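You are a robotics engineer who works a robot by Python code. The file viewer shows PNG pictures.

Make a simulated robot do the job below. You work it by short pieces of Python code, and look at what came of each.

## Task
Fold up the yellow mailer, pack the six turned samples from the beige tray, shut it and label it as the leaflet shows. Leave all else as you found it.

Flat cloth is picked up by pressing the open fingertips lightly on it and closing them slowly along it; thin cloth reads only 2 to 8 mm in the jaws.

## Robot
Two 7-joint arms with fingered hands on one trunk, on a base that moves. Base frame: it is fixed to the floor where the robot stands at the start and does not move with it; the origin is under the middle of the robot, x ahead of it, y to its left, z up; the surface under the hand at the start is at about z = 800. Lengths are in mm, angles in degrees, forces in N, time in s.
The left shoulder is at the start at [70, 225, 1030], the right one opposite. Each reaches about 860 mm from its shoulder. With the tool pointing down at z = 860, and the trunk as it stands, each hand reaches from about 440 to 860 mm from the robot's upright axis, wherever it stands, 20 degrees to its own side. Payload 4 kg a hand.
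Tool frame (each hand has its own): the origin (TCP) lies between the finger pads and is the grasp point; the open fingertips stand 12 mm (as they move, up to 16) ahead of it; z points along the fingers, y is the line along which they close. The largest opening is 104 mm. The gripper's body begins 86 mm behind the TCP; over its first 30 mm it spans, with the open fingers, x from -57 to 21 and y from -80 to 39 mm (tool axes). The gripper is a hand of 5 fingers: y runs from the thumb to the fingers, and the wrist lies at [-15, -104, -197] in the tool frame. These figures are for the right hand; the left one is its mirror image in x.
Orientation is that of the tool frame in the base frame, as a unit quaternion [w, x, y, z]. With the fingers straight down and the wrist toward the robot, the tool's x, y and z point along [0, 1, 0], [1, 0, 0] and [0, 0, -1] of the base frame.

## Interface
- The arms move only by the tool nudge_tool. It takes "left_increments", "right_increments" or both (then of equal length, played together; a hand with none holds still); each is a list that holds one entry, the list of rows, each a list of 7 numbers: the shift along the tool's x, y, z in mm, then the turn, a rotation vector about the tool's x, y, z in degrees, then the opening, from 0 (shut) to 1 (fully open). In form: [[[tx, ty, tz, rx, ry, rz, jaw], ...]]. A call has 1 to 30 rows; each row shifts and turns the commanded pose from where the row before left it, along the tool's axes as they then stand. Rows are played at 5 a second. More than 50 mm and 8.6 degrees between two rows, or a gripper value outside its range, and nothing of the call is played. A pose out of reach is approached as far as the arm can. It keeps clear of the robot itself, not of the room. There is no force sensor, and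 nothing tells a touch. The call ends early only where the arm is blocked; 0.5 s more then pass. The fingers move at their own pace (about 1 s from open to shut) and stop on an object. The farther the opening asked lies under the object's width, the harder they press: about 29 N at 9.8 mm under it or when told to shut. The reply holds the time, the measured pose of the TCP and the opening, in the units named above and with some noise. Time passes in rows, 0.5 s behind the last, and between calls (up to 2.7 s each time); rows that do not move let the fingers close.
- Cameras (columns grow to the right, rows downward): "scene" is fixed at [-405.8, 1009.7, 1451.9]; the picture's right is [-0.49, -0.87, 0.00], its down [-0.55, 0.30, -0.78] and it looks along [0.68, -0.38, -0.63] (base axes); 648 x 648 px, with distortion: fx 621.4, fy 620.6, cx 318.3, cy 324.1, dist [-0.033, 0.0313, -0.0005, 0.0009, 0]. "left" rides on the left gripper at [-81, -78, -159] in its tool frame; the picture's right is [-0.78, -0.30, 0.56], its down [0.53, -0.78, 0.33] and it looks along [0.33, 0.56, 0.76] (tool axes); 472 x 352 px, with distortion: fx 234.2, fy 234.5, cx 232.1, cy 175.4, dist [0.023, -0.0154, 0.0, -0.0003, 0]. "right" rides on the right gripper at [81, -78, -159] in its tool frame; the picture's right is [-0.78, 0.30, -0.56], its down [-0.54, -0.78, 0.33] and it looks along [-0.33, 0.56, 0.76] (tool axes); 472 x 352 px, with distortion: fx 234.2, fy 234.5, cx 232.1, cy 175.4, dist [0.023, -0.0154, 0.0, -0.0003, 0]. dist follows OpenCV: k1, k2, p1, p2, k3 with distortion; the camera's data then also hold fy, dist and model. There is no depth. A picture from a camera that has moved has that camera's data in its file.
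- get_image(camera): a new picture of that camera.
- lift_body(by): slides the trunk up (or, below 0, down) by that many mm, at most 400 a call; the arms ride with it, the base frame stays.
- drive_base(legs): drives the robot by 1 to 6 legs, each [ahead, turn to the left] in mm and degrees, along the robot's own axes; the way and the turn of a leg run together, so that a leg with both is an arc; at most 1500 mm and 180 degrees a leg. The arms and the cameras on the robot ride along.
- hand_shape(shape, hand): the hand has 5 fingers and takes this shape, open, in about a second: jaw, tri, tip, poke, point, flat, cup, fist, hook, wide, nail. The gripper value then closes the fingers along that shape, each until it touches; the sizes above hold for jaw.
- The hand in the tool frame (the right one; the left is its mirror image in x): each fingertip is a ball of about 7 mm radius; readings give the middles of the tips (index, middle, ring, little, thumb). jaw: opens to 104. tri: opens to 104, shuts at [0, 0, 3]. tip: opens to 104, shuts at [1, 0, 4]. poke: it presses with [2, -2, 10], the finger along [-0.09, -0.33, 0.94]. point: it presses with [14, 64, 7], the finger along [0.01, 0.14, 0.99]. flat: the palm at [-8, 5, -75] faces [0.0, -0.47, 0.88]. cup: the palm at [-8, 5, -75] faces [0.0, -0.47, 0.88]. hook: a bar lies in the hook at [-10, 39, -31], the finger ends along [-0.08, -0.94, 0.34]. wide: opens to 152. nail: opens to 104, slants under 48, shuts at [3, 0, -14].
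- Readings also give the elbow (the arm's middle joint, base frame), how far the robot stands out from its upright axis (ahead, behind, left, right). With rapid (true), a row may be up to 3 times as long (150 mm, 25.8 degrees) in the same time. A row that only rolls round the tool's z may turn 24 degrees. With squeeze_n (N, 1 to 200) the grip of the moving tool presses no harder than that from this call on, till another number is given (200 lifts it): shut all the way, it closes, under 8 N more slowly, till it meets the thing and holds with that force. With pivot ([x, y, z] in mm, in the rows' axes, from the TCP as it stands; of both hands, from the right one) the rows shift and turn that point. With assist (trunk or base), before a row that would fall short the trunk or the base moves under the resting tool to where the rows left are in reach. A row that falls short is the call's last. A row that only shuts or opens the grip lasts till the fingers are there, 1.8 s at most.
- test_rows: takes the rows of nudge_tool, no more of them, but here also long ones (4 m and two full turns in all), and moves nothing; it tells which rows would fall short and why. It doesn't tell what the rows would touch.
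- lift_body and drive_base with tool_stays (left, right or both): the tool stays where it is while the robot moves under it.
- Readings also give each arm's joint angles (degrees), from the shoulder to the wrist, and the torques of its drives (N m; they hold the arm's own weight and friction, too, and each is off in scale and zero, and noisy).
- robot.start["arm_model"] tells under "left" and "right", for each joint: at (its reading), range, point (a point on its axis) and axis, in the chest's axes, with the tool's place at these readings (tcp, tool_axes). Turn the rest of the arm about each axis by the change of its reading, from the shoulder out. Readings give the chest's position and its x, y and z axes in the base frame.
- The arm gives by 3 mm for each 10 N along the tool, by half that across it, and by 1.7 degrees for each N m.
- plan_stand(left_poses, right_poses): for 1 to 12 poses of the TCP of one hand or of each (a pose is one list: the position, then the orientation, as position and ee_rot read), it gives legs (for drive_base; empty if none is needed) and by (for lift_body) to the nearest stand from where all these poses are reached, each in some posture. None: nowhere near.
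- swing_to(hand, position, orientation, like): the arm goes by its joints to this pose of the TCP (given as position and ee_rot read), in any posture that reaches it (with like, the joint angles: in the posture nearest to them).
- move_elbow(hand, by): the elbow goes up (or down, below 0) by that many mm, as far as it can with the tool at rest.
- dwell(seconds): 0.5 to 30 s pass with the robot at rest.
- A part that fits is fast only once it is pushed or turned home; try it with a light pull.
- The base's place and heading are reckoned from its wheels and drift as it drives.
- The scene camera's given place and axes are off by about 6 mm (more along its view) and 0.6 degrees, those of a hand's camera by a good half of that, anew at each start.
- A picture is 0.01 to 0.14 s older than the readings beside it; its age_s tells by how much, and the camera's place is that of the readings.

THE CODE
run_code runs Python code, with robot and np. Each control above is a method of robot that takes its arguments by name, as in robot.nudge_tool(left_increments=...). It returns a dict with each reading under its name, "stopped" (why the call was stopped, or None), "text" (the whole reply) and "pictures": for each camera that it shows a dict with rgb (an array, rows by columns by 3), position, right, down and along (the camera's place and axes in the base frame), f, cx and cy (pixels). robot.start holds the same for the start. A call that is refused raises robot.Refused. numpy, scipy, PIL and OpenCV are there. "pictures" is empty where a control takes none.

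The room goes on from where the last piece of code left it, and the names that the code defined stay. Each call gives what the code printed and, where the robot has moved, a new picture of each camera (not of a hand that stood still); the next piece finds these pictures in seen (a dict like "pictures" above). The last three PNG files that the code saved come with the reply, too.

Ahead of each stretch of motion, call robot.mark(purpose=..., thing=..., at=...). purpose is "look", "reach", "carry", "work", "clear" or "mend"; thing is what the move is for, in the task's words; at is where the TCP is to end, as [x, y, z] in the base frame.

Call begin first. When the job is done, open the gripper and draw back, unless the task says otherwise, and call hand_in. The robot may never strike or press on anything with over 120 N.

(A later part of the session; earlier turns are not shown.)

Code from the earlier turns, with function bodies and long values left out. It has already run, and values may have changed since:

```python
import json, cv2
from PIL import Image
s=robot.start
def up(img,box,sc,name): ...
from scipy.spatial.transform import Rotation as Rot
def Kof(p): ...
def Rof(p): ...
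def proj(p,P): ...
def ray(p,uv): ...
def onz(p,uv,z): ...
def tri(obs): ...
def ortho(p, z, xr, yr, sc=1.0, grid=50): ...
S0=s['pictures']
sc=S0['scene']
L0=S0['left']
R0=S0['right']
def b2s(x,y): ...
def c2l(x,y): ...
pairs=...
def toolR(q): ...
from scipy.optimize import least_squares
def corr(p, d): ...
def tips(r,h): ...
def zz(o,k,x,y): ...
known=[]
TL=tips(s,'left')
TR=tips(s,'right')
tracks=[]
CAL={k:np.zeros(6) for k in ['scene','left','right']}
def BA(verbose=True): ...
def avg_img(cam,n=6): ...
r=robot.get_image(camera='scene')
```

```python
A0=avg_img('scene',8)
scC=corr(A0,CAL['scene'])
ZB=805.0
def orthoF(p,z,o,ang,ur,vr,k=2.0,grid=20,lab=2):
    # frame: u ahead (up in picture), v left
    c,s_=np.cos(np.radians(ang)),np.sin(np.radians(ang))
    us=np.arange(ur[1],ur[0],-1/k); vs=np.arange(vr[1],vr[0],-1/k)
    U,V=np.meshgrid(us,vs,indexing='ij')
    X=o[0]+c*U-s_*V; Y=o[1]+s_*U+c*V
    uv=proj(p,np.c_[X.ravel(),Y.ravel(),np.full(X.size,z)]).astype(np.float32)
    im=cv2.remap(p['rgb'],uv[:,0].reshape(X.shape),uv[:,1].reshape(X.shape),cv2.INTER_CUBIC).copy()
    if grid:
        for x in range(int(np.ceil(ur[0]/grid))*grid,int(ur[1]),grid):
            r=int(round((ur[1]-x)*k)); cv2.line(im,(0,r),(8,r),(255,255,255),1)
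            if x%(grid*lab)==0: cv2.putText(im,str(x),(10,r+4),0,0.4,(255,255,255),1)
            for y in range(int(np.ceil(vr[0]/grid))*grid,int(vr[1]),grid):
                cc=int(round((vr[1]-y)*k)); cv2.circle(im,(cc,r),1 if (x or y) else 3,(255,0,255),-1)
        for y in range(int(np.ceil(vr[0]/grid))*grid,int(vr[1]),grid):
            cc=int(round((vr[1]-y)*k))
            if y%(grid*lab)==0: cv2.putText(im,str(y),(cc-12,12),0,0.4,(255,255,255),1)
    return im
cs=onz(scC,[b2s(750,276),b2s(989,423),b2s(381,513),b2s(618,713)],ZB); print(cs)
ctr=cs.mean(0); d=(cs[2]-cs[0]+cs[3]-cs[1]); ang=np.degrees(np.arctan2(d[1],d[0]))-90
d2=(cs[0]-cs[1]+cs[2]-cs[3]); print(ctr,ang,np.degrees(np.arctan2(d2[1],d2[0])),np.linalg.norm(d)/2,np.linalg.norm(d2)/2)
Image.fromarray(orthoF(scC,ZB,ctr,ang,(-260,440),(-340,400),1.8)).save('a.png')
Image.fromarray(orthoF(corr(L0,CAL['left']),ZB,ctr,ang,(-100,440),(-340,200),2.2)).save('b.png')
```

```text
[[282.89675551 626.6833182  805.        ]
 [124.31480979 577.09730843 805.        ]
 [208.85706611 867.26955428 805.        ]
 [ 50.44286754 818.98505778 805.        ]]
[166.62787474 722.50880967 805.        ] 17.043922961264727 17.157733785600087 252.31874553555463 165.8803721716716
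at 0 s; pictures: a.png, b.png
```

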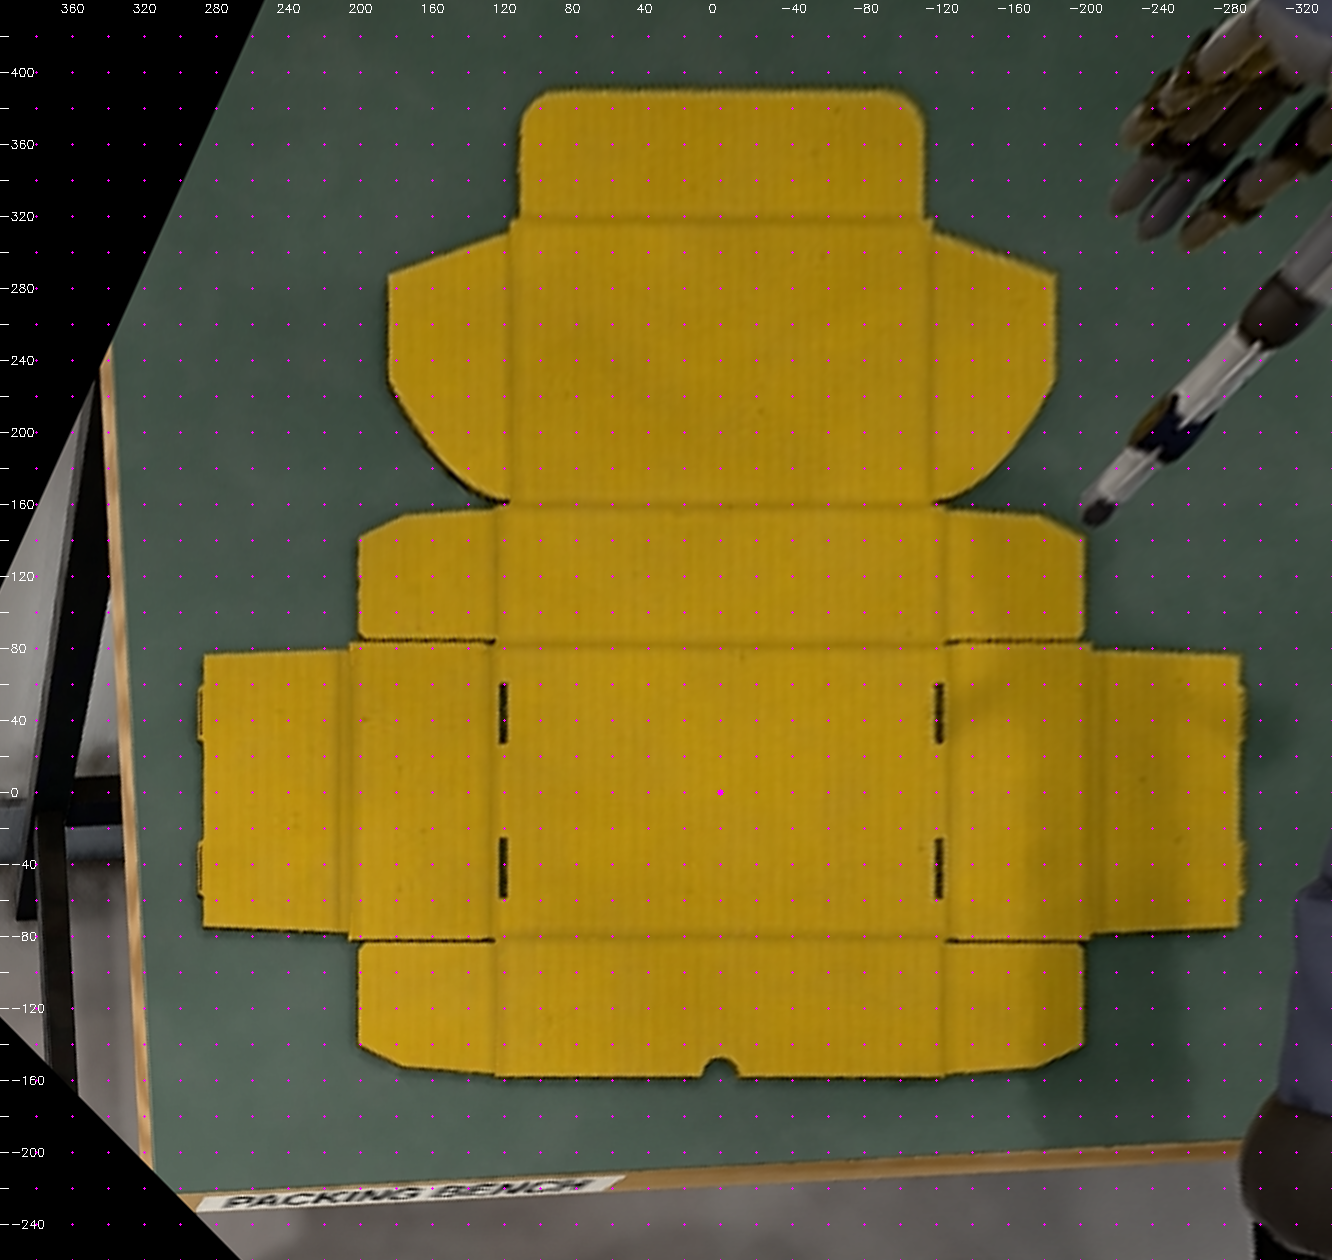

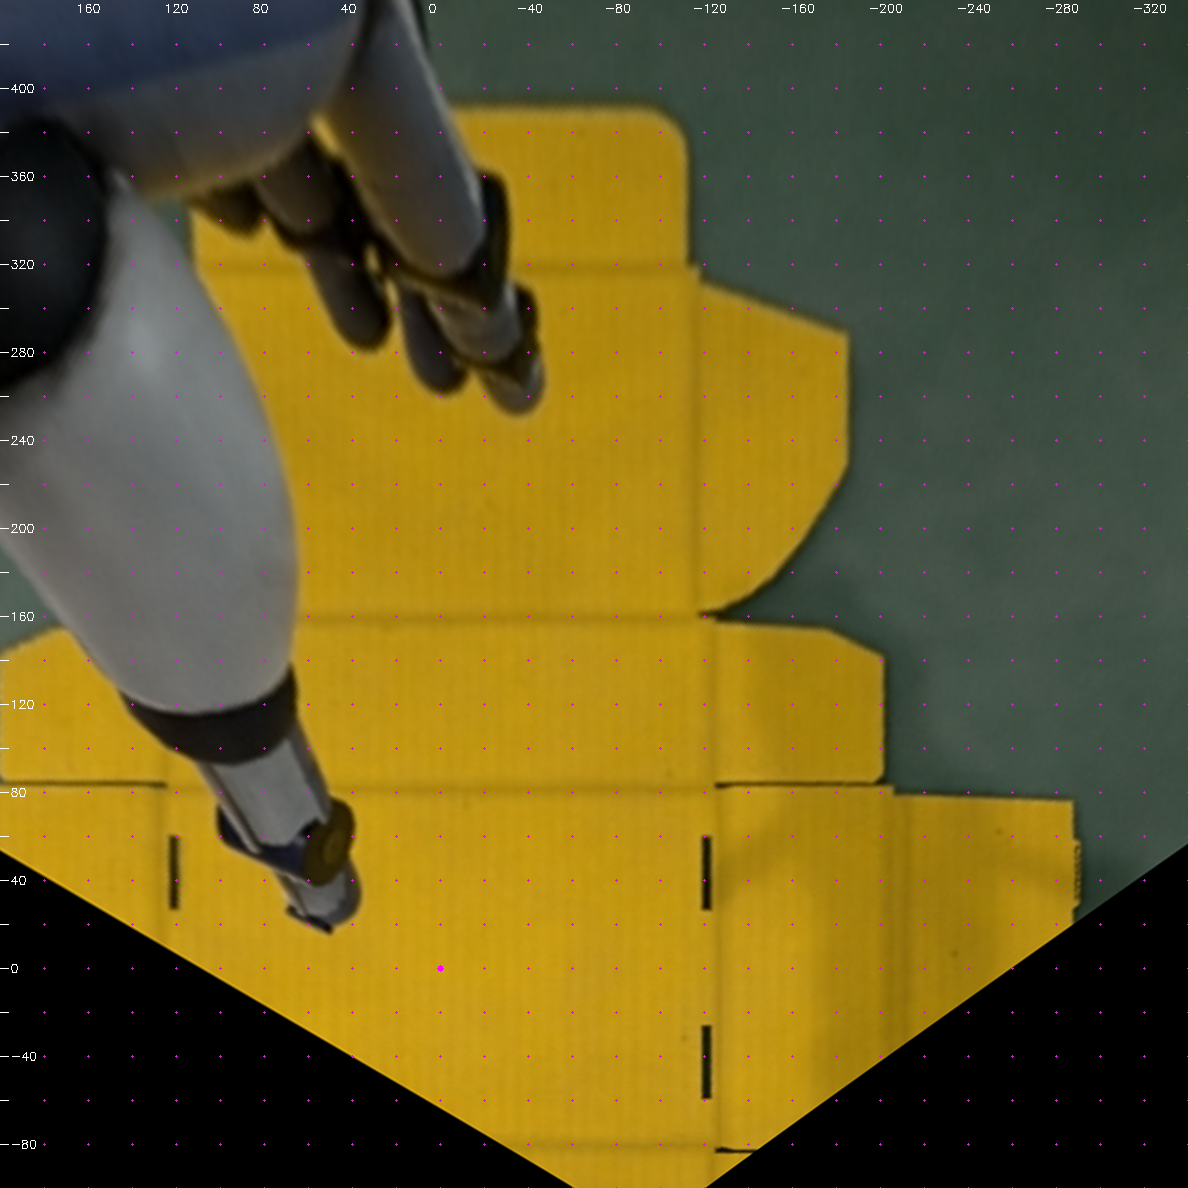

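```python
AM=s['arm_model']
def rotm(a,deg): return Rot.from_rotvec(np.asarray(a,float)/np.linalg.norm(a)*np.radians(deg)).as_matrix()
def _rod(a,t):
    K=np.array([[0,-a[2],a[1]],[a[2],0,-a[0]],[-a[1],a[0],0]]); return np.eye(3)+np.sin(t)*K+(1-np.cos(t))*K@K
_AM={h:dict(at=np.array(AM[h]['at']),pt=np.array(AM[h]['point']),ax=np.array([np.array(a)/np.linalg.norm(a) for a in AM[h]['axis']]),tcp=np.array(AM[h]['tcp']),R=np.array(AM[h]['tool_axes']).T,rng=np.array(AM[h]['range'])) for h in ['left','right']}
def fk(h,q):
    m=_AM[h]; R=np.eye(3); t=np.zeros(3); P=[];A=[]
    for i in range(7):
        p=R@m['pt'][i]+t; a=R@m['ax'][i]; P.append(p);A.append(a)
        Ri=_rod(a,np.radians(q[i]-m['at'][i])); R=Ri@R; t=Ri@(t-p)+p
    return R@m['tcp']+t,R@m['R'],np.array(P),np.array(A)
def ik(h,p,R,q0,it=80):
    q=np.array(q0,float); m=_AM[h]; mid=m['rng'].mean(1); half=(m['rng'][:,1]-m['rng'][:,0])/2
    for k in range(it):
        pp,RR,P,A=fk(h,q)
        e=np.r_[p-pp,Rot.from_matrix(R@RR.T).as_rotvec()*200]
        J=np.r_[np.cross(A,pp-P).T,A.T*200]
        Ji=J.T@np.linalg.inv(J@J.T+25*np.eye(6))
        g=-((q-mid)/half)**5*0.08*(k<it-12)
        dq=np.degrees(Ji@e+(np.eye(7)-Ji@J)@g)
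        dq*=min(1,15/max(1e-9,abs(dq).max()))
        q=np.clip(q+dq,m['rng'][:,0]+1,m['rng'][:,1]-1)
        if k>25 and np.linalg.norm(e)<0.3 and abs(dq).max()<0.05: break
    return q,np.linalg.norm(e)
def Rz(d): return rotm([0,0,1],d)
RD=np.array([[0,1,0],[1,0,0],[0,0,-1.]]).T
def ori(yaw,tilt=0,roll=0):
    # yaw: direction of tool y (thumb->fingers) in the plane; tilt>0: fingers point toward +y (wrist sinks); roll about the heading
    return Rz(yaw)@rotm([1,0,0],roll)@rotm([0,1,0],-tilt)@RD
print(ori(0,30).round(2))
def chk(stand,hz,poses):
    out=[]
    for h,p,R in poses:
        Rb=Rz(stand[2]); pc=Rb.T@(np.array(p,float)-[stand[0],stand[1],hz-802]); 
        q0=[60,40,-50,100,50,-60,0]
        q,e=ik(h,pc,Rb.T@R,q0)
        out.append((h[0],p,round(e,1),q.round().astype(int).tolist(),fk(h,q)[2][3].round().tolist()))
    for o_ in out: print(o_)
poses=[('right',(-135,-80,10),ori(0)),('right',(-135,-80,20),ori(0,30)),('right',(-30,-80,60),ori(0)),('left',(0,60,10),ori(-70)),('right',(365,-40,10),ori(0)),('right',(345,-90,10),ori(60)),('right',(80,-40,300),ori(0,60)),('right',(0,-265,10),ori(90)),('right',(0,-265,20),ori(90,30)),('right',(0,-125,30),ori(90)),('right',(0,-100,150),ori(90))]
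for hz in [1030,1130]:
    print(hz); chk((-450,0,0),hz,poses)
```

```text
[[ 0.    0.87  0.5 ]
 [ 1.    0.    0.  ]
 [ 0.    0.5  -0.87]]
1030
('r', (-135, -80, 10), np.float64(67.3), [101, 27, -105, 143, 56, -99, 126], [368.0, -358.0, 51.0])
('r', (-135, -80, 20), np.float64(109.1), [-16, 12, -61, 143, -59, -86, 30], [-13.0, -276.0, -316.0])
('r', (-30, -80, 60), np.float64(0.0), [98, 36, -91, 136, 61, -94, 99], [345.0, -404.0, 38.0])
('l', (0, 60, 10), np.float64(0.0), [63, 42, -62, 118, 77, -70, -1], [302.0, 434.0, -108.0])
('r', (365, -40, 10), np.float64(24.1), [83, -8, -60, 18, 41, -58, 28], [393.0, -163.0, -32.0])
('r', (345, -90, 10), np.float64(50.0), [82, 3, -55, 18, 82, -69, -54], [399.0, -227.0, -35.0])
('r', (80, -40, 300), np.float64(0.0), [59, 7, -45, 131, -22, -98, 37], [360.0, -249.0, -157.0])
('r', (0, -265, 10), np.float64(0.0), [54, 66, -49, 105, 109, -80, -56], [199.0, -520.0, -77.0])
('r', (0, -265, 20), np.float64(0.0), [26, 58, -17, 94, 127, -84, -73], [165.0, -503.0, -152.0])
('r', (0, -125, 30), np.float64(0.0), [65, 49, -59, 111, 100, -76, -34], [281.0, -465.0, -86.0])
('r', (0, -100, 150), np.float64(0.0), [83, 44, -59, 107, 109, -83, -25], [319.0, -441.0, -19.0])
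1130
('r', (-135, -80, 10), np.float64(17.9), [21, 28, -66, 143, -4, -114, 67], [188.0, -363.0, -276.0])
('r', (-135, -80, 20), np.float64(7.7), [-15, 27, -62, 143, -59, -78, 58], [3.0, -360.0, -294.0])
('r', (-30, -80, 60), np.float64(0.0), [62, 35, -78, 134, 32, -102, 86], [320.0, -401.0, -127.0])
('l', (0, 60, 10), np.float64(0.0), [48, 41, -61, 114, 66, -64, -8], [271.0, 427.0, -168.0])
('r', (365, -40, 10), np.float64(37.5), [74, -7, -68, 18, 41, -49, 33], [385.0, -166.0, -82.0])
('r', (345, -90, 10), np.float64(66.1), [73, 3, -56, 18, 83, -61, -58], [389.0, -225.0, -85.0])
('r', (80, -40, 300), np.float64(0.0), [38, 9, -48, 133, -36, -83, 40], [282.0, -261.0, -251.0])
('r', (0, -265, 10), np.float64(0.0), [43, 63, -52, 101, 103, -71, -65], [190.0, -513.0, -109.0])
('r', (0, -265, 20), np.float64(0.0), [20, 53, -20, 86, 122, -82, -85], [156.0, -486.0, -184.0])
('r', (0, -125, 30), np.float64(0.0), [52, 48, -59, 108, 91, -69, -41], [260.0, -460.0, -135.0])
('r', (0, -100, 150), np.float64(0.0), [69, 46, -60, 111, 99, -76, -29], [300.0, -450.0, -77.0])
at 0 s; pictures: none, as the robot has not moved
```

```python
poses=[('right',(-140,-40,5),ori(30)),('right',(-140,-40,5),ori(30,15)),('right',(-140,-60,5),ori(45)),('right',(-30,-40,60),ori(30)),('left',(0,60,10),ori(-70,15)),('right',(290,-135,5),ori(-19)),('right',(290,-135,5),ori(0,-10)),('right',(80,-140,215),ori(0)),('right',(-40,-140,170),ori(0))]
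for st,hz in [(-450,1130),(-480,1130),(-480,1080)]:
    print(st,hz); chk((st,0,0),hz,poses)
```

```text
-450 1130
('r', (-140, -40, 5), np.float64(10.6), [34, 35, -74, 143, 14, -93, 57], [234.0, -398.0, -229.0])
('r', (-140, -40, 5), np.float64(36.4), [10, 38, -65, 143, -11, -77, 46], [123.0, -416.0, -265.0])
('r', (-140, -60, 5), np.float64(15.4), [33, 45, -69, 143, 25, -78, 40], [213.0, -444.0, -203.0])
('r', (-30, -40, 60), np.float64(0.0), [57, 36, -71, 131, 38, -84, 55], [306.0, -405.0, -147.0])
('l', (0, 60, 10), np.float64(0.0), [38, 47, -56, 115, 72, -46, -19], [226.0, 455.0, -179.0])
('r', (290, -135, 5), np.float64(0.0), [62, 10, -54, 53, 21, -72, 54], [366.0, -267.0, -141.0])
('r', (290, -135, 5), np.float64(0.0), [69, 9, -56, 39, 42, -67, 26], [381.0, -260.0, -107.0])
('r', (80, -140, 215), np.float64(0.0), [91, 44, -76, 116, 63, -91, 69], [322.0, -439.0, 11.0])
('r', (-40, -140, 170), np.float64(0.0), [93, 50, -83, 142, 61, -95, 89], [298.0, -465.0, 14.0])
-480 1130
('r', (-140, -40, 5), np.float64(0.0), [38, 36, -73, 140, 18, -89, 56], [247.0, -402.0, -216.0])
('r', (-140, -40, 5), np.float64(8.1), [15, 38, -63, 143, -5, -75, 46], [148.0, -415.0, -259.0])
('r', (-140, -60, 5), np.float64(0.0), [37, 44, -67, 140, 30, -76, 38], [224.0, -443.0, -195.0])
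('r', (-30, -40, 60), np.float64(0.0), [57, 35, -69, 126, 40, -82, 50], [309.0, -401.0, -147.0])
('l', (0, 60, 10), np.float64(0.0), [41, 44, -56, 109, 76, -47, -24], [241.0, 443.0, -179.0])
('r', (290, -135, 5), np.float64(0.0), [67, 4, -53, 37, 22, -65, 50], [379.0, -234.0, -116.0])
('r', (290, -135, 5), np.float64(12.8), [75, 0, -58, 17, 48, -59, 17], [392.0, -209.0, -73.0])
('r', (80, -140, 215), np.float64(0.0), [89, 41, -74, 110, 61, -90, 65], [331.0, -428.0, 2.0])
('r', (-40, -140, 170), np.float64(0.0), [89, 49, -80, 136, 59, -94, 84], [301.0, -461.0, -1.0])
-480 1080
('r', (-140, -40, 5), np.float64(9.5), [55, 36, -78, 143, 31, -93, 66], [302.0, -402.0, -156.0])
('r', (-140, -40, 5), np.float64(55.9), [25, 37, -64, 143, 3, -86, 49], [195.0, -412.0, -243.0])
('r', (-140, -60, 5), np.float64(10.2), [49, 45, -69, 143, 39, -80, 44], [261.0, -444.0, -158.0])
('r', (-30, -40, 60), np.float64(0.0), [68, 36, -71, 127, 49, -83, 54], [330.0, -404.0, -97.0])
('l', (0, 60, 10), np.float64(0.0), [45, 45, -53, 113, 78, -53, -19], [253.0, 447.0, -163.0])
('r', (290, -135, 5), np.float64(0.0), [71, 6, -54, 42, 25, -71, 50], [385.0, -245.0, -98.0])
('r', (290, -135, 5), np.float64(0.0), [79, 0, -52, 17, 44, -64, 15], [396.0, -208.0, -49.0])
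('r', (80, -140, 215), np.float64(0.0), [99, 40, -77, 107, 68, -91, 64], [330.0, -425.0, 44.0])
('r', (-40, -140, 170), np.float64(0.0), [102, 49, -83, 134, 70, -93, 83], [296.0, -461.0, 51.0])
at 0 s; pictures: none, as the robot has not moved
```

```python
from scipy.spatial.transform import Slerp
ST={'r':s}
CMD={h:[np.array(s[h+'_position'],float),RD.copy(),1.0] for h in ['left','right']}
def meas(h,r=None):
    r=r or ST['r']; return np.array(r[h+'_position'],float),toolR(r[h+'_ee_rot'])
def sync(hs=('left','right')):
    for h in hs:
        p,R=meas(h); CMD[h][0]=p; CMD[h][1]=R
def upd(r):
    ST['r']=r
    if r.get('stopped'): print('STOPPED',r['stopped'])
    return r
robot.mark(purpose='reach',thing='yellow mailer',at=[225,691,1135])
r=upd(robot.lift_body(by=150)); print(r['text']); print(r['pictures'].keys())
sync()
R1=avg_img('right',6); L1=avg_img('left',6); A1=avg_img('scene',8); r1=r
up(R1['rgb'],(0,0,472,352),2.5,'a.png'); up(A1['rgb'],(270,20,490,230),5,'b.png')
```

```text
clock: 2.3
left_position: [226.4, 692.5, 1133.2]
left_ee_rot: [0.0, 0.707, 0.707, -0.001]
left_gripper_width: 103.9
left_shape: jaw
left_fingertips: [[-6.4, 58.2, 2.5], [10.9, 58.8, 3.5], [28.4, 60.0, 0.5], [43.2, 57.4, -19.0], [0.4, -58.9, 2.0]]
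left_joint angles: [100.5, 117.5, -64.1, 82.3, 101.6, -93.6, -32.1]
left_joint torques: [-2.51, -3.31, 8.08, 1.03, 0.5, 0.79, 0.07]
left_elbow: [-67.2, 525.8, 1160.9]
right_position: [438.0, 48.4, 1069.3]
right_ee_rot: [0.0, 0.707, 0.707, -0.002]
right_gripper_width: 103.6
right_shape: jaw
right_fingertips: [[6.3, 58.2, 2.3], [-11.0, 58.8, 3.7], [-28.4, 59.5, -0.8], [-42.3, 57.1, -19.1], [0.7, -58.5, 2.6]]
right_joint angles: [86.1, 7.9, -69.9, 114.7, 55.1, -115.4, 91.2]
right_joint torques: [14.74, -0.19, 8.65, -0.37, -0.42, -0.17, -0.24]
right_elbow: [399.5, -250.7, 1160.3]
trunk travel left (down, up): [-675.0, 265.0]
robot x, y, heading: [-1.2, -2.5, -0.2]
stands out: [514.0, 270.0, 759.0, 322.0]
chest position: [0.5, -0.6, 1179.8]
chest axes: [[1.0, 0.0, -0.0005], [0.0, 1.0, -0.0006], [0.0005, 0.0006, 1.0]]
dict_keys([])
at 2 s; pictures: scene, right, left, a.png, b.png
```

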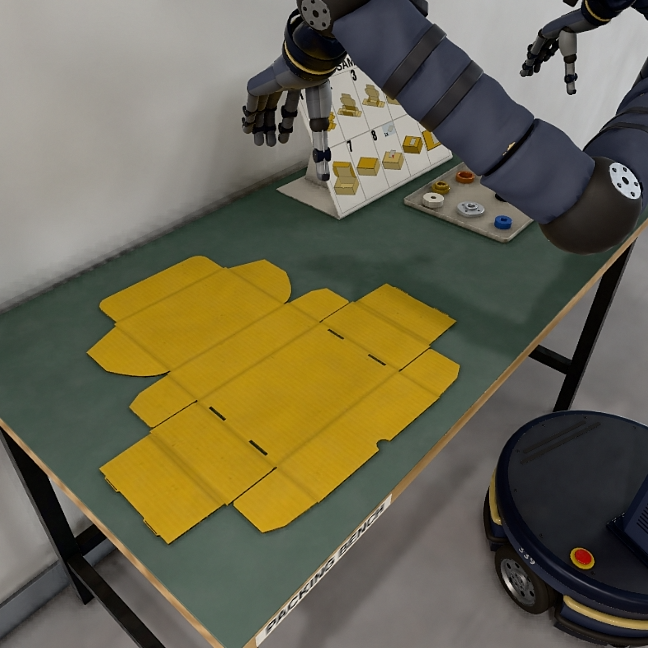

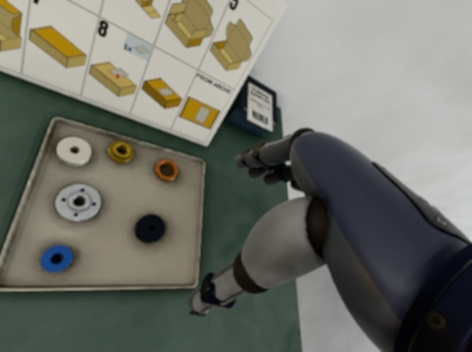

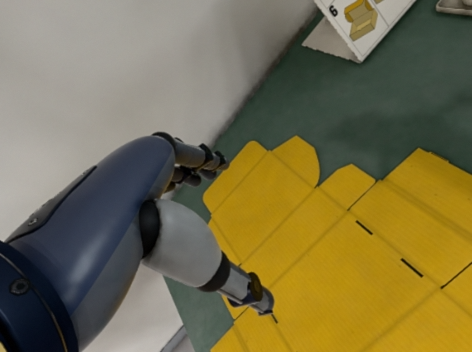

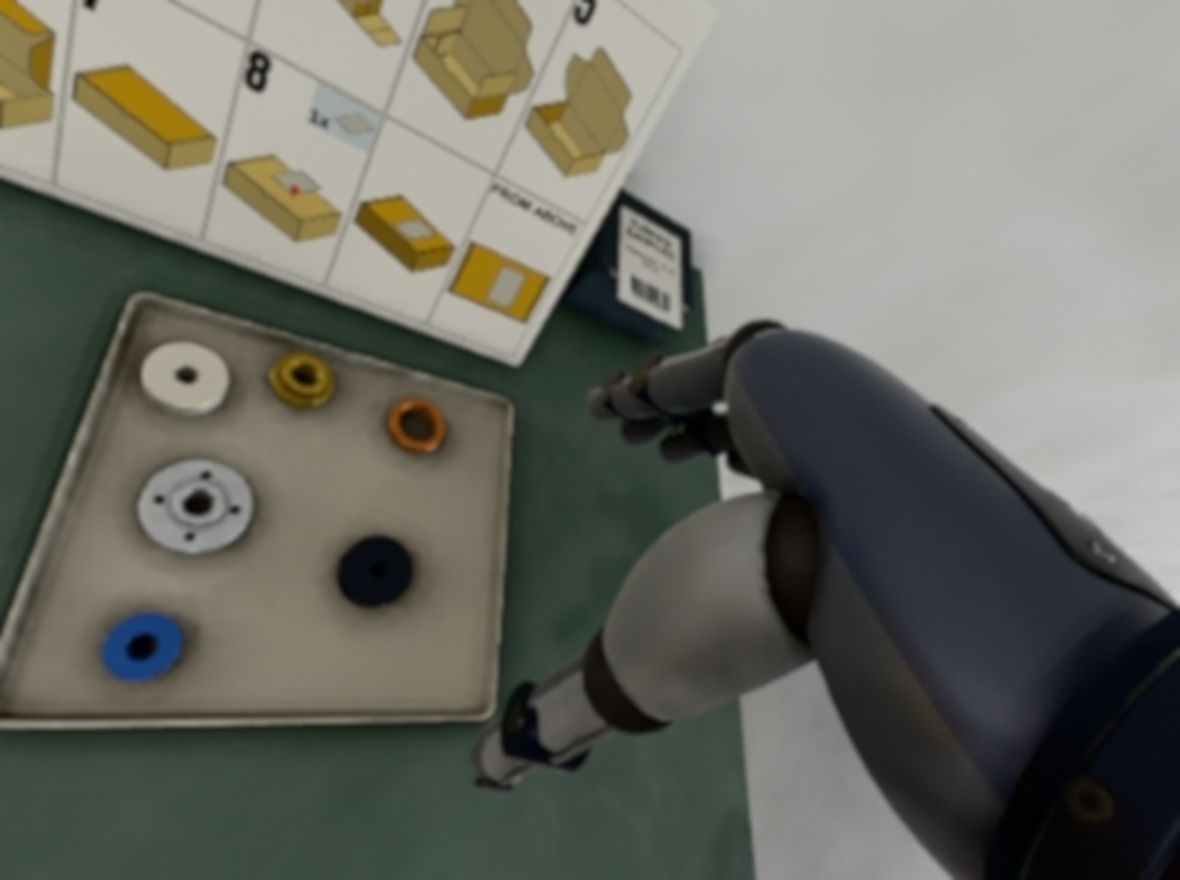

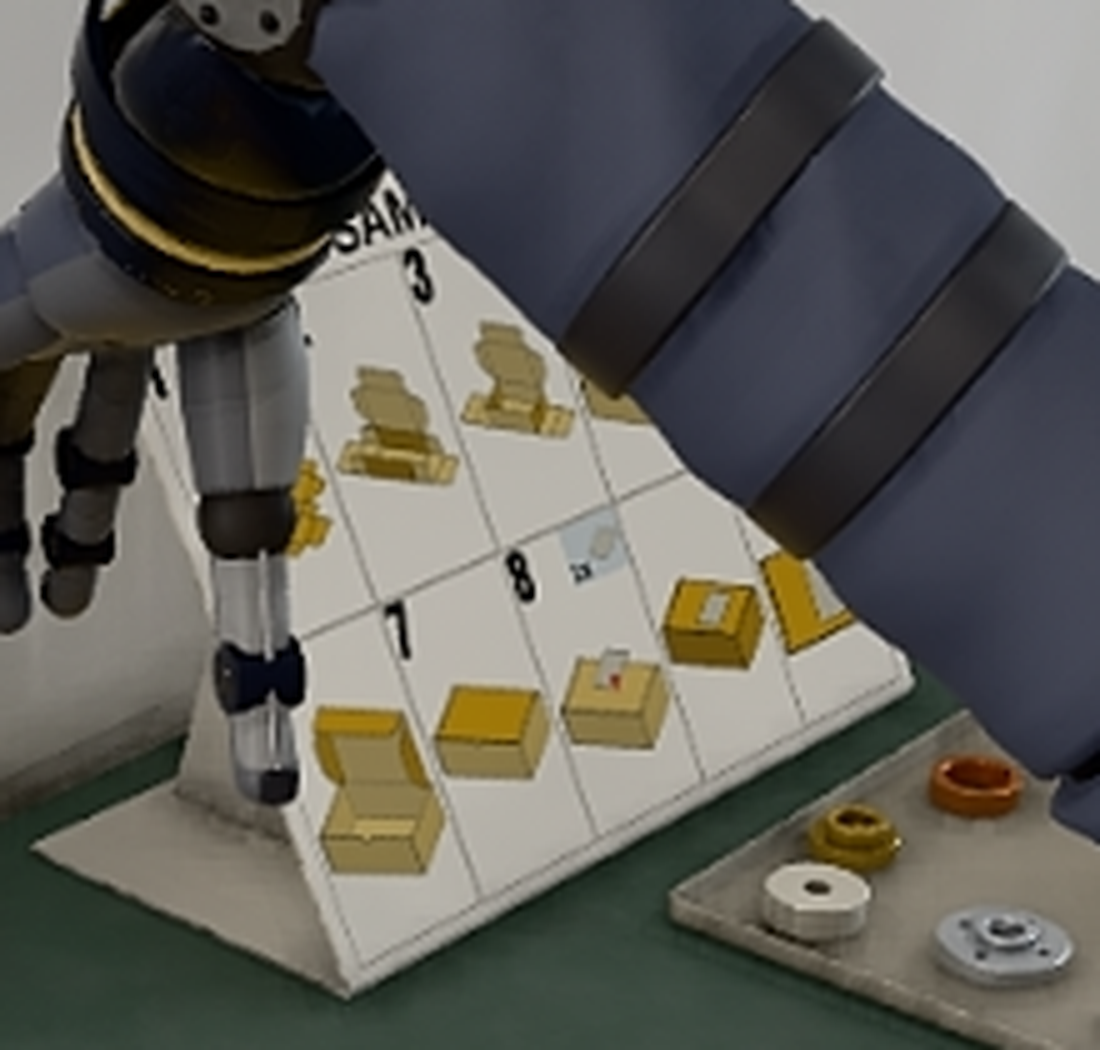

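```python
BO=np.array([166.6,722.5]); BANG=17.1
def B2W(u,v,z=0,o=None,a=None):
    o=BO if o is None else o; a=BANG if a is None else a
    w=Rz(a)@np.array([u,v,0.]); return np.array([o[0]+w[0],o[1]+w[1],ZT+z])
ZT=802.0
def patch(p,P,half,k):
    g=np.arange(-half,half+1e-6,1/k); X,Y=np.meshgrid(g+P[0],g+P[1])
    uv=proj(p,np.c_[X.ravel(),Y.ravel(),np.full(X.size,P[2])]).astype(np.float32)
    H,W=p['rgb'].shape[:2]
    if uv.min()<0 or uv[:,0].max()>W-1 or uv[:,1].max()>H-1: return None
    im=cv2.remap(p['rgb'],uv[:,0].reshape(X.shape),uv[:,1].reshape(X.shape),cv2.INTER_CUBIC)
    return cv2.GaussianBlur(im[:,:,0].astype(np.float32),(0,0),k*1.0)
def match(pa,pb,P,half=16,srch=8,k=3):
    a=patch(pa,P,half,k); b=patch(pb,P,half+srch,k)
    if a is None or b is None: return None
    m=cv2.matchTemplate(b,a,cv2.TM_CCOEFF_NORMED); _,mx,_,loc=cv2.minMaxLoc(m)
    return np.array([loc[0]/k-srch,loc[1]/k-srch,0]),mx
FEAT=[(44,121),(-43,121),(44,-121),(-43,-121),(83,125),(83,-125),(-82,125),(-82,-125),(-150,0),(288,-186),(288,185),(160,-122),(160,120),(315,-116),(315,115),(76,-288),(-75,-288),(76,287),(-75,287),(142,-201),(142,201),(82,-203),(-82,-203),(82,203),(-82,203),(-140,-201),(-140,201),(383,-105),(383,105)]
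tracks=tracks[9:]
scC=corr(A1,CAL['scene'])
for f in FEAT:
    P=B2W(*f,3); t=[('scene',A1,proj(scC,P)[0])]
    for p in (L0,L1):
        pc=corr(p,CAL['left']); m=match(scC,pc,P)
        if m and m[1]>0.9: t.append(('left',p,proj(pc,P+m[0])[0])); print(f,m[0][:2].round(1),round(m[1],2),end='; ')
    if len(t)>1: tracks.append((t,True))
print()
for i,b in enumerate([(378,570),(141,647),(198,502),(417,423),(305,374),(512,400),(519,366)]): tracks[i][0].append(('right',R1,c2l(*b)))
TL1=tips(r1,'left');TR1=tips(r1,'right')
print(proj(scC,TL1).round(1),proj(scC,TR1).round(1))
im=Image.new('RGB',(1400,700))
for j,(o_,T) in enumerate([((235,95),TL1),((500,15),TR1)]):
    a=np.array(Image.fromarray(A1['rgb'][o_[1]:o_[1]+100,o_[0]:o_[0]+100]).resize((700,700),Image.LANCZOS))
    for q in proj(scC,T): cv2.circle(a,tuple(((q-o_+.5)*7-.5).round().astype(int).tolist()),3,(255,0,0),-1)
    im.paste(Image.fromarray(a),(700*j,0))
im.save('a.png')
o=BA()
```

```text
(44, 121) [-0.3  0.3] 0.98; (44, -121) [-1.  0.] 0.97; (44, -121) [0.7 1. ] 0.99; (-43, -121) [-0.3  0.3] 0.99; (-43, -121) [0.7 0.7] 0.99; (83, -125) [-0.3  0.3] 0.99; (83, -125) [1.3 0.7] 0.97; (288, -186) [0.3 1. ] 1.0; (288, -186) [2.3 2.3] 1.0; (160, -122) [0.  0.3] 0.99; (160, -122) [1.7 1. ] 0.99; (315, -116) [0.3 1. ] 1.0; (315, -116) [2.3 2.3] 1.0; (315, 115) [1.3 3. ] 0.99; (76, -288) [-0.3  0.7] 1.0; (76, -288) [1.7 1. ] 1.0; (142, -201) [-0.3  1. ] 1.0; (142, -201) [1.3 1.3] 1.0; (142, 201) [-0.3  0.7] 0.99; (82, -203) [-0.3  0.7] 0.99; (82, -203) [1.3 1.3] 1.0; (82, 203) [0.  1.7] 0.99; (383, -105) [0.7 1.3] 1.0; (383, -105) [3.  3.7] 1.0; (383, 105) [2.3 3.7] 0.99; 
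[[281.8 138.1]
 [269.4 141.2]
 [256.3 141.2]
 [245.3 129.1]
 [321.3 174.9]] [[523.7  72.4]
 [529.9  71.8]
 [536.7  68.1]
 [544.9  57.9]
 [570.5  90.1]]
{'scene': array([-2.77,  2.04, -9.38, -0.87, -0.02, -0.9 ]), 'left': array([-0.24, -1.43,  2.19, -0.16, -0.08, -0.17]), 'right': array([-2.68, -1.77,  2.86, -0.42,  0.59,  0.  ])} z 803.0997037409272 +- 1.7032688084259109 cost 23.383449895540902 185
[[470.6  55.3 820.4]
 [380.5 145.8 820.1]
 [458.  167.6 819.4]
 [581.5  81.6 815.8]
 [565.8 163.3 819.6]
 [654.8  20.  809.2]
 [695.9  27.3 805.6]
 [171.9 852.  803.2]
 [243.3 619.3 803.2]
 [159.9 593.6 803.3]
 [282.5 627.  803.1]
 [497.3 629.9 803.1]
 [355.7 652.8 803. ]
 [502.5 705.1 803. ]
 [433.8 927.1 803.1]
 [324.2 468.4 803.1]
 [361.5 572.  803.1]
 [242.5 958.1 803. ]
 [304.6 552.1 803.1]
 [183.9 942.2 803.2]
 [564.3 736.1 803. ]
 [502.2 937.8 803. ]]
at 2 s; pictures: a.png
```

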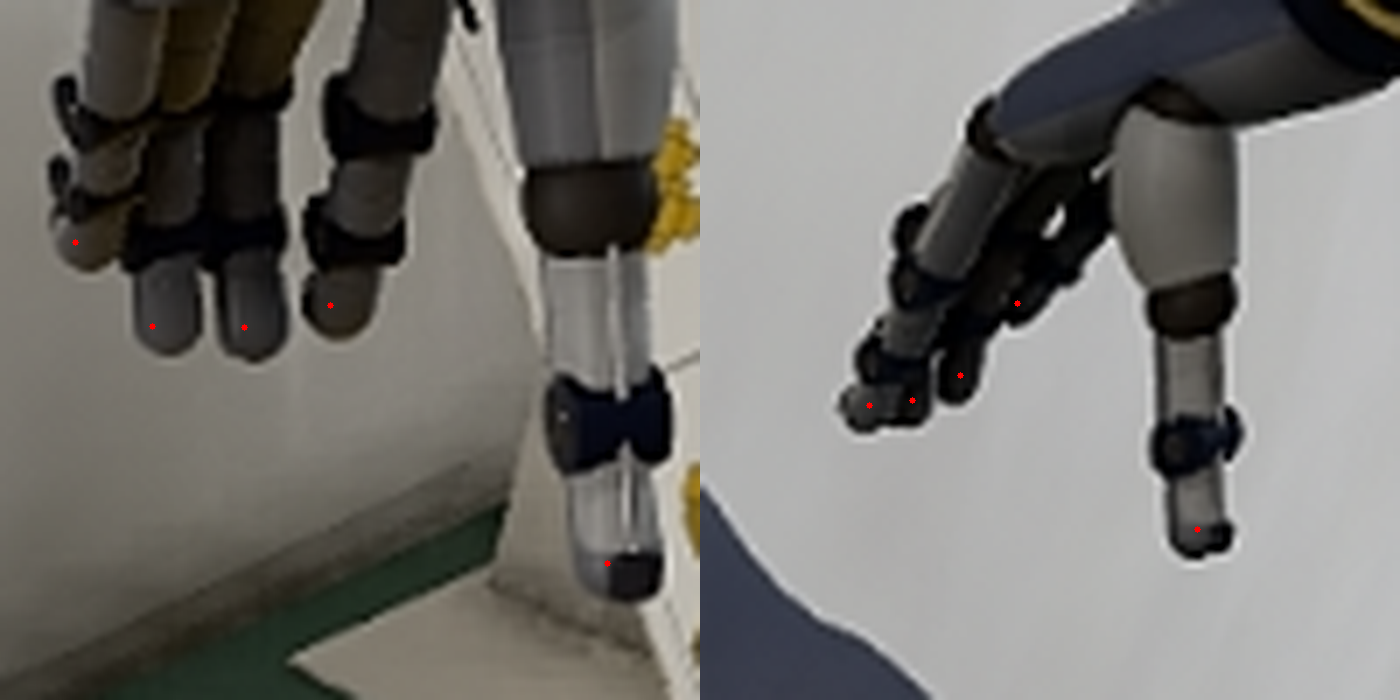

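```python
for i,uv in enumerate([(340,306),(252,328),(166,324),(88,243),(615,565)]): known.append(('scene',A1,TL1[i],zz((235,95),7,*uv),0.8))
for i,uv in [(0,(163,406)),(1,(210,403)),(2,(257,381)),(4,(496,532))]: known.append(('scene',A1,TR1[i],zz((500,15),7,*uv),0.8))
o=BA(False); print(CAL,o.x[18])
ZT=800.0
scC=corr(A1,CAL['scene'])
cs=onz(scC,[b2s(750,276),b2s(989,423),b2s(381,513),b2s(618,713)],803)
ctr=cs.mean(0); d=(cs[2]-cs[0]+cs[3]-cs[1]); ang=np.degrees(np.arctan2(d[1],d[0]))-90
d2=(cs[0]-cs[1]+cs[2]-cs[3]); print(ctr,ang,np.degrees(np.arctan2(d2[1],d2[0])),np.linalg.norm(d)/2,np.linalg.norm(d2)/2)
BO=ctr[:2].copy(); BANG=float(ang)
def slerp(Ra,Rb,t): return Ra@Rot.from_rotvec(Rot.from_matrix(Ra.T@Rb).as_rotvec()*t).as_matrix()
def angd(Ra,Rb): return np.degrees(Rot.from_matrix(Ra.T@Rb).magnitude())
def dense(start,wps,step=40,astep=7.5,jstep=0.25):
    # wps: (p,R,jaw[,n]) ; None keeps the value
    out=[]; p,R,j=start
    for w in wps:
        p2=p if w[0] is None else np.array(w[0],float); R2=R if w[1] is None else w[1]; j2=j if w[2] is None else w[2]
        n=max(1,int(np.ceil(max(np.linalg.norm(p2-p)/step,angd(R,R2)/astep)-1e-6)))
        if len(w)>3: n=max(n,w[3])
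        for k in range(1,n+1): out.append((p+(p2-p)*k/n,slerp(R,R2,k/n),j+(j2-j)*k/n))
        p,R,j=p2,R2,j2
    return out
def torows(start,poses):
    rows=[]; p,R,_=start
    for p2,R2,j in poses:
        rows.append([*map(float,R.T@(p2-p)),*map(float,np.degrees(Rot.from_matrix(R.T@R2).as_rotvec())),float(np.clip(j,0,1))]); p,R=p2,R2
    return rows
def stretch(start,poses,n):
    if len(poses)==n: return poses
    P=[tuple(start)]+list(poses); out=[]
    for k in range(1,n+1):
        t=k*len(poses)/n; i=min(int(t),len(poses)-1); f=t-i
        out.append((P[i][0]+(P[i+1][0]-P[i][0])*f,slerp(P[i][1],P[i+1][1],f),P[i][2]+(P[i+1][2]-P[i][2])*f))
    return out
def plan(left=None,right=None,step=40,astep=7.5):
    D={h:dense(CMD[h],w,step,astep) for h,w in (('left',left),('right',right)) if w}
    n=max(len(v) for v in D.values())
    return {h:stretch(CMD[h],v,n) for h,v in D.items()},n
def test(left=None,right=None,step=40,astep=7.5):
    D,n=plan(left,right,step,astep)
    if n>30: D={h:stretch(CMD[h],v,30) for h,v in D.items()}
    r=robot.test_rows(**{h+'_increments':[torows(CMD[h],v)] for h,v in D.items()}); print(n,'rows:',r['text']); return r
def report(hs=('left','right')):
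    r=ST['r']
    for h in hs:
        p,R=meas(h); e=Rz(BANG).T@(p-CMD[h][0]); b=Rz(BANG).T@(p-[BO[0],BO[1],ZT])
        er=Rz(BANG).T@np.degrees(Rot.from_matrix(R@CMD[h][1].T).as_rotvec())
        print(h,'box',b.round(1),'err',e.round(1),er.round(1),'w',r[h+'_gripper_width'],'q',np.round(r[h+'_joint angles']).astype(int).tolist(),'tq',r[h+'_joint torques'])
def go(left=None,right=None,step=40,astep=7.5,quiet=False,**kw):
    D,n=plan(left,right,step,astep)
    nc=int(np.ceil(n/30)); m=int(np.ceil(n/nc))
    for i in range(0,n,m):
        args={h+'_increments':[torows(CMD[h],v[i:i+m])] for h,v in D.items()}
        r=upd(robot.nudge_tool(**args,**kw))
        for h,v in D.items(): CMD[h]=list(v[i:i+m][-1])
        extra=[l for l in r['text'].split('\n') if not l.startswith(('clock','left_','right_','trunk travel','robot x','stands out','chest '))]
        if extra: print('TEXT',extra)
        if r.get('stopped'): break
    if not quiet: report(D.keys())
    return r
wl=[((400,450,1130),ori(-20,5),0.7),((490,90,1010),ori(-65,15),0.45)]
wr=[((360,-110,990),ori(30),1.0)]
test(wl,wr)
```

```text
{'scene': array([-6.09177702,  2.39127152, -8.87377959, -0.86276843,  0.1390055 ,
       -0.93199453]), 'left': array([-0.42290078, -1.50246224,  2.94167559, -0.17695364, -0.05446728,
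       -0.13727561]), 'right': array([-2.66646029, -1.84644194,  2.66333698, -0.45540131,  0.58767558,
       -0.00386095])} 802.6944238966153
[165.96914298 723.05129656 803.        ] 17.093964370577964 17.35870094278564 254.0594207707662 166.57094627455302
18 rows: right hand would fall short: row 15, 16, 17, 18 (row 15: joint 4 at its end (1 is at the shoulder); short by 8.0 mm and 1.0 degrees; the last pose is in reach with the trunk moved by -100.0 mm; with assist the robot looks for a place from which the rows are in reach)
left fingertips at the last pose, as now bent (base frame): [[507.0, 35.0, 1024.0], [523.0, 41.0, 1023.0], [538.0, 49.0, 1027.0], [549.0, 62.0, 1045.0], [465.0, 141.0, 995.0]]
right fingertips at the last pose, as now bent (base frame): [[408.0, -76.0, 988.0], [417.0, -90.0, 987.0], [426.0, -105.0, 991.0], [431.0, -119.0, 1010.0], [309.0, -140.0, 989.0]]
at 2 s; pictures: scene
```

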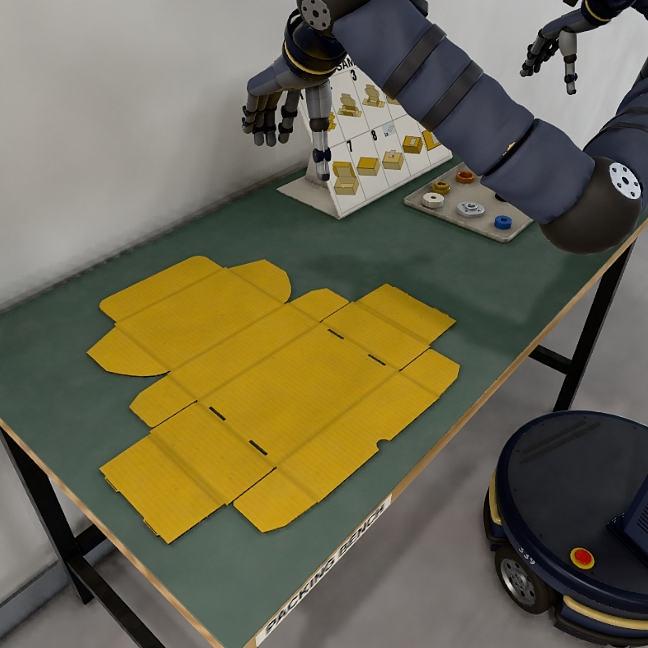

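```python
wl=[((400,430,1120),ori(-25,5),0.7),((480,100,1010),ori(-65,15),0.45)]
wr=[((410,-130,960),ori(30),1.0)]
t=test(wl,wr,step=46)
if 'fall short' not in t['text']:
    robot.mark(purpose='reach',thing='yellow mailer',at=[480,100,1010])
    r=go(wl,wr,step=46); print(r['pictures'].keys())
    A2=avg_img('scene',8); L2=avg_img('left',4); R2=avg_img('right',4); r2=r
    up(A2['rgb'],(270,20,490,230),5,'b.png')
```

```text
15 rows: every row is in reach
left fingertips at the last pose, as now bent (base frame): [[497.0, 45.0, 1023.0], [513.0, 51.0, 1023.0], [529.0, 59.0, 1027.0], [539.0, 72.0, 1044.0], [455.0, 151.0, 994.0]]
right fingertips at the last pose, as now bent (base frame): [[458.0, -95.0, 958.0], [467.0, -110.0, 957.0], [476.0, -124.0, 961.0], [481.0, -138.0, 980.0], [359.0, -159.0, 958.0]]
TEXT ["left joints allow a turn about the tool's z of: [180.0, -150.0]", "right joints allow a turn about the tool's z of: [100.0, -230.0]"]
left box [ 117.3 -688.5  210. ] err [ 0.3 -0.6  0. ] [-0.1 -0.1  0.2] w 46.7 q [86, 60, -87, 119, 94, -39, -9] tq [11.92, 1.19, 8.92, 0.5, 0.19, 1.38, 0.04]
right box [ -17.2 -886.5  160.5] err [0.3 0.6 0.5] [ 0.1 -0.1  0.1] w 103.6 q [77, 59, -82, 139, 53, -69, 54] tq [9.57, 1.53, 8.0, 0.67, -0.39, 0.39, -0.25]
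dict_keys([])
at 7 s; pictures: scene, right, left, b.png
```

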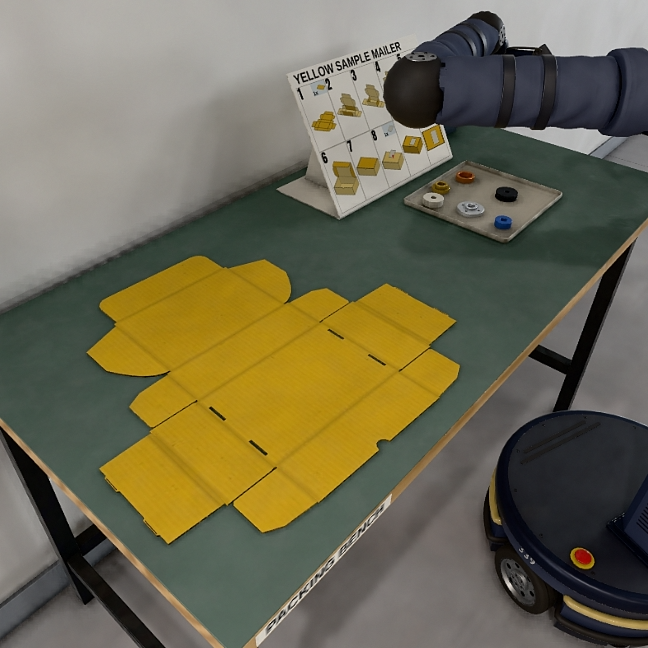

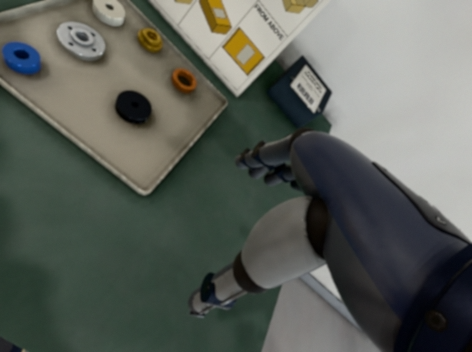

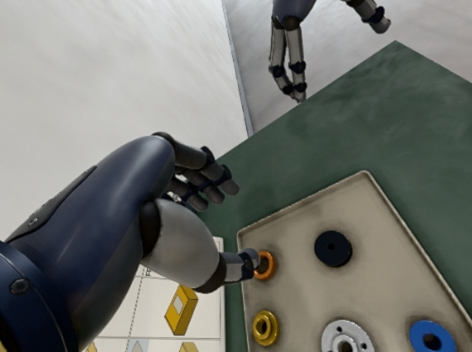

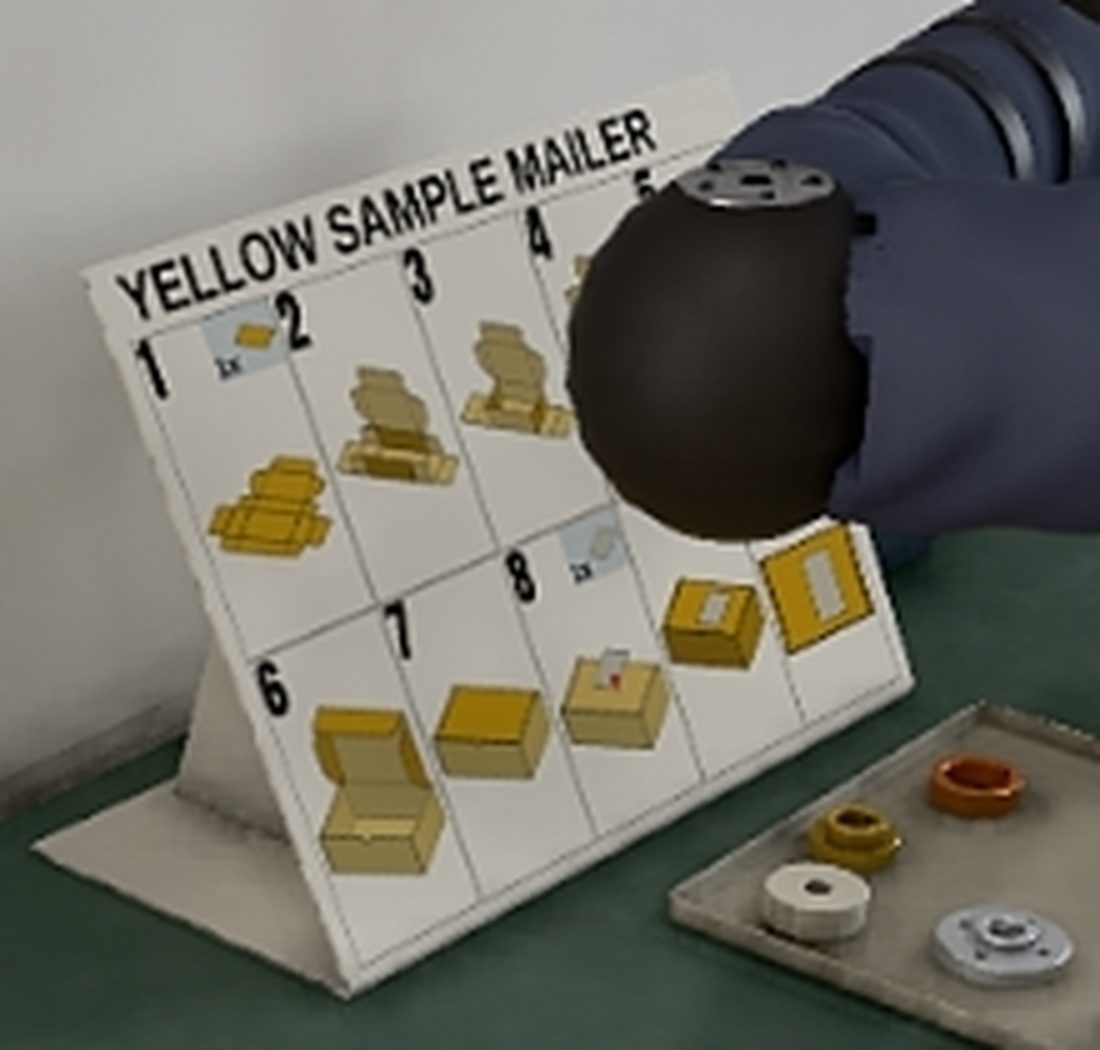

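```python
robot.mark(purpose='reach',thing='yellow mailer',at=B2W(-10,100,210).tolist())
r=upd(robot.drive_base(legs=[[0,-62.5],[-655,0],[0,79.7]])); print(r['text']); sync(); report()
```

```text
clock: 16.4
left_position: [118.6, 830.6, 1010.5]
left_ee_rot: [0.121, 0.924, 0.359, 0.048]
left_gripper_width: 46.7
left_shape: jaw
left_fingertips: [[-6.9, 30.3, 4.5], [11.1, 31.3, 4.3], [27.9, 31.8, -0.8], [43.3, 34.0, -12.0], [0.4, -30.8, 3.2]]
left_joint angles: [85.6, 59.7, -86.9, 119.2, 94.5, -38.8, -8.8]
left_joint torques: [12.43, 0.53, 8.79, 0.58, 0.17, 1.27, 0.06]
left_elbow: [-215.1, 1146.0, 1173.0]
right_position: [122.1, 591.0, 960.4]
right_ee_rot: [-0.002, 0.362, 0.932, 0.002]
right_gripper_width: 103.6
right_shape: jaw
right_fingertips: [[6.3, 58.2, 2.3], [-11.0, 58.8, 3.7], [-28.4, 59.5, -0.8], [-42.3, 57.1, -19.1], [0.7, -58.5, 2.6]]
right_joint angles: [76.7, 59.0, -82.4, 139.3, 53.3, -69.1, 54.5]
right_joint torques: [9.51, 2.32, 8.1, 1.0, -0.39, 0.43, -0.21]
right_elbow: [80.5, 192.6, 1148.2]
trunk travel left (down, up): [-681.0, 259.0]
robot x, y, heading: [-304.9, 593.9, 17.4]
stands out: [544.0, 270.0, 567.0, 564.0]
chest position: [-307.5, 592.5, 1185.5]
chest axes: [[0.9539, 0.3001, -0.0002], [-0.3001, 0.9539, 0.0003], [0.0003, -0.0002, 1.0]]
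left box [-13.7 116.7 210.5] err [0. 0. 0.] [0. 0. 0.] w 46.7 q [86, 60, -87, 119, 94, -39, -9] tq [12.43, 0.53, 8.79, 0.58, 0.17, 1.27, 0.06]
right box [ -80.7 -113.3  160.4] err [0. 0. 0.] [0. 0. 0.] w 103.6 q [77, 59, -82, 139, 53, -69, 54] tq [9.51, 2.32, 8.1, 1.0, -0.39, 0.43, -0.21]
at 16 s; pictures: scene, right, left
```

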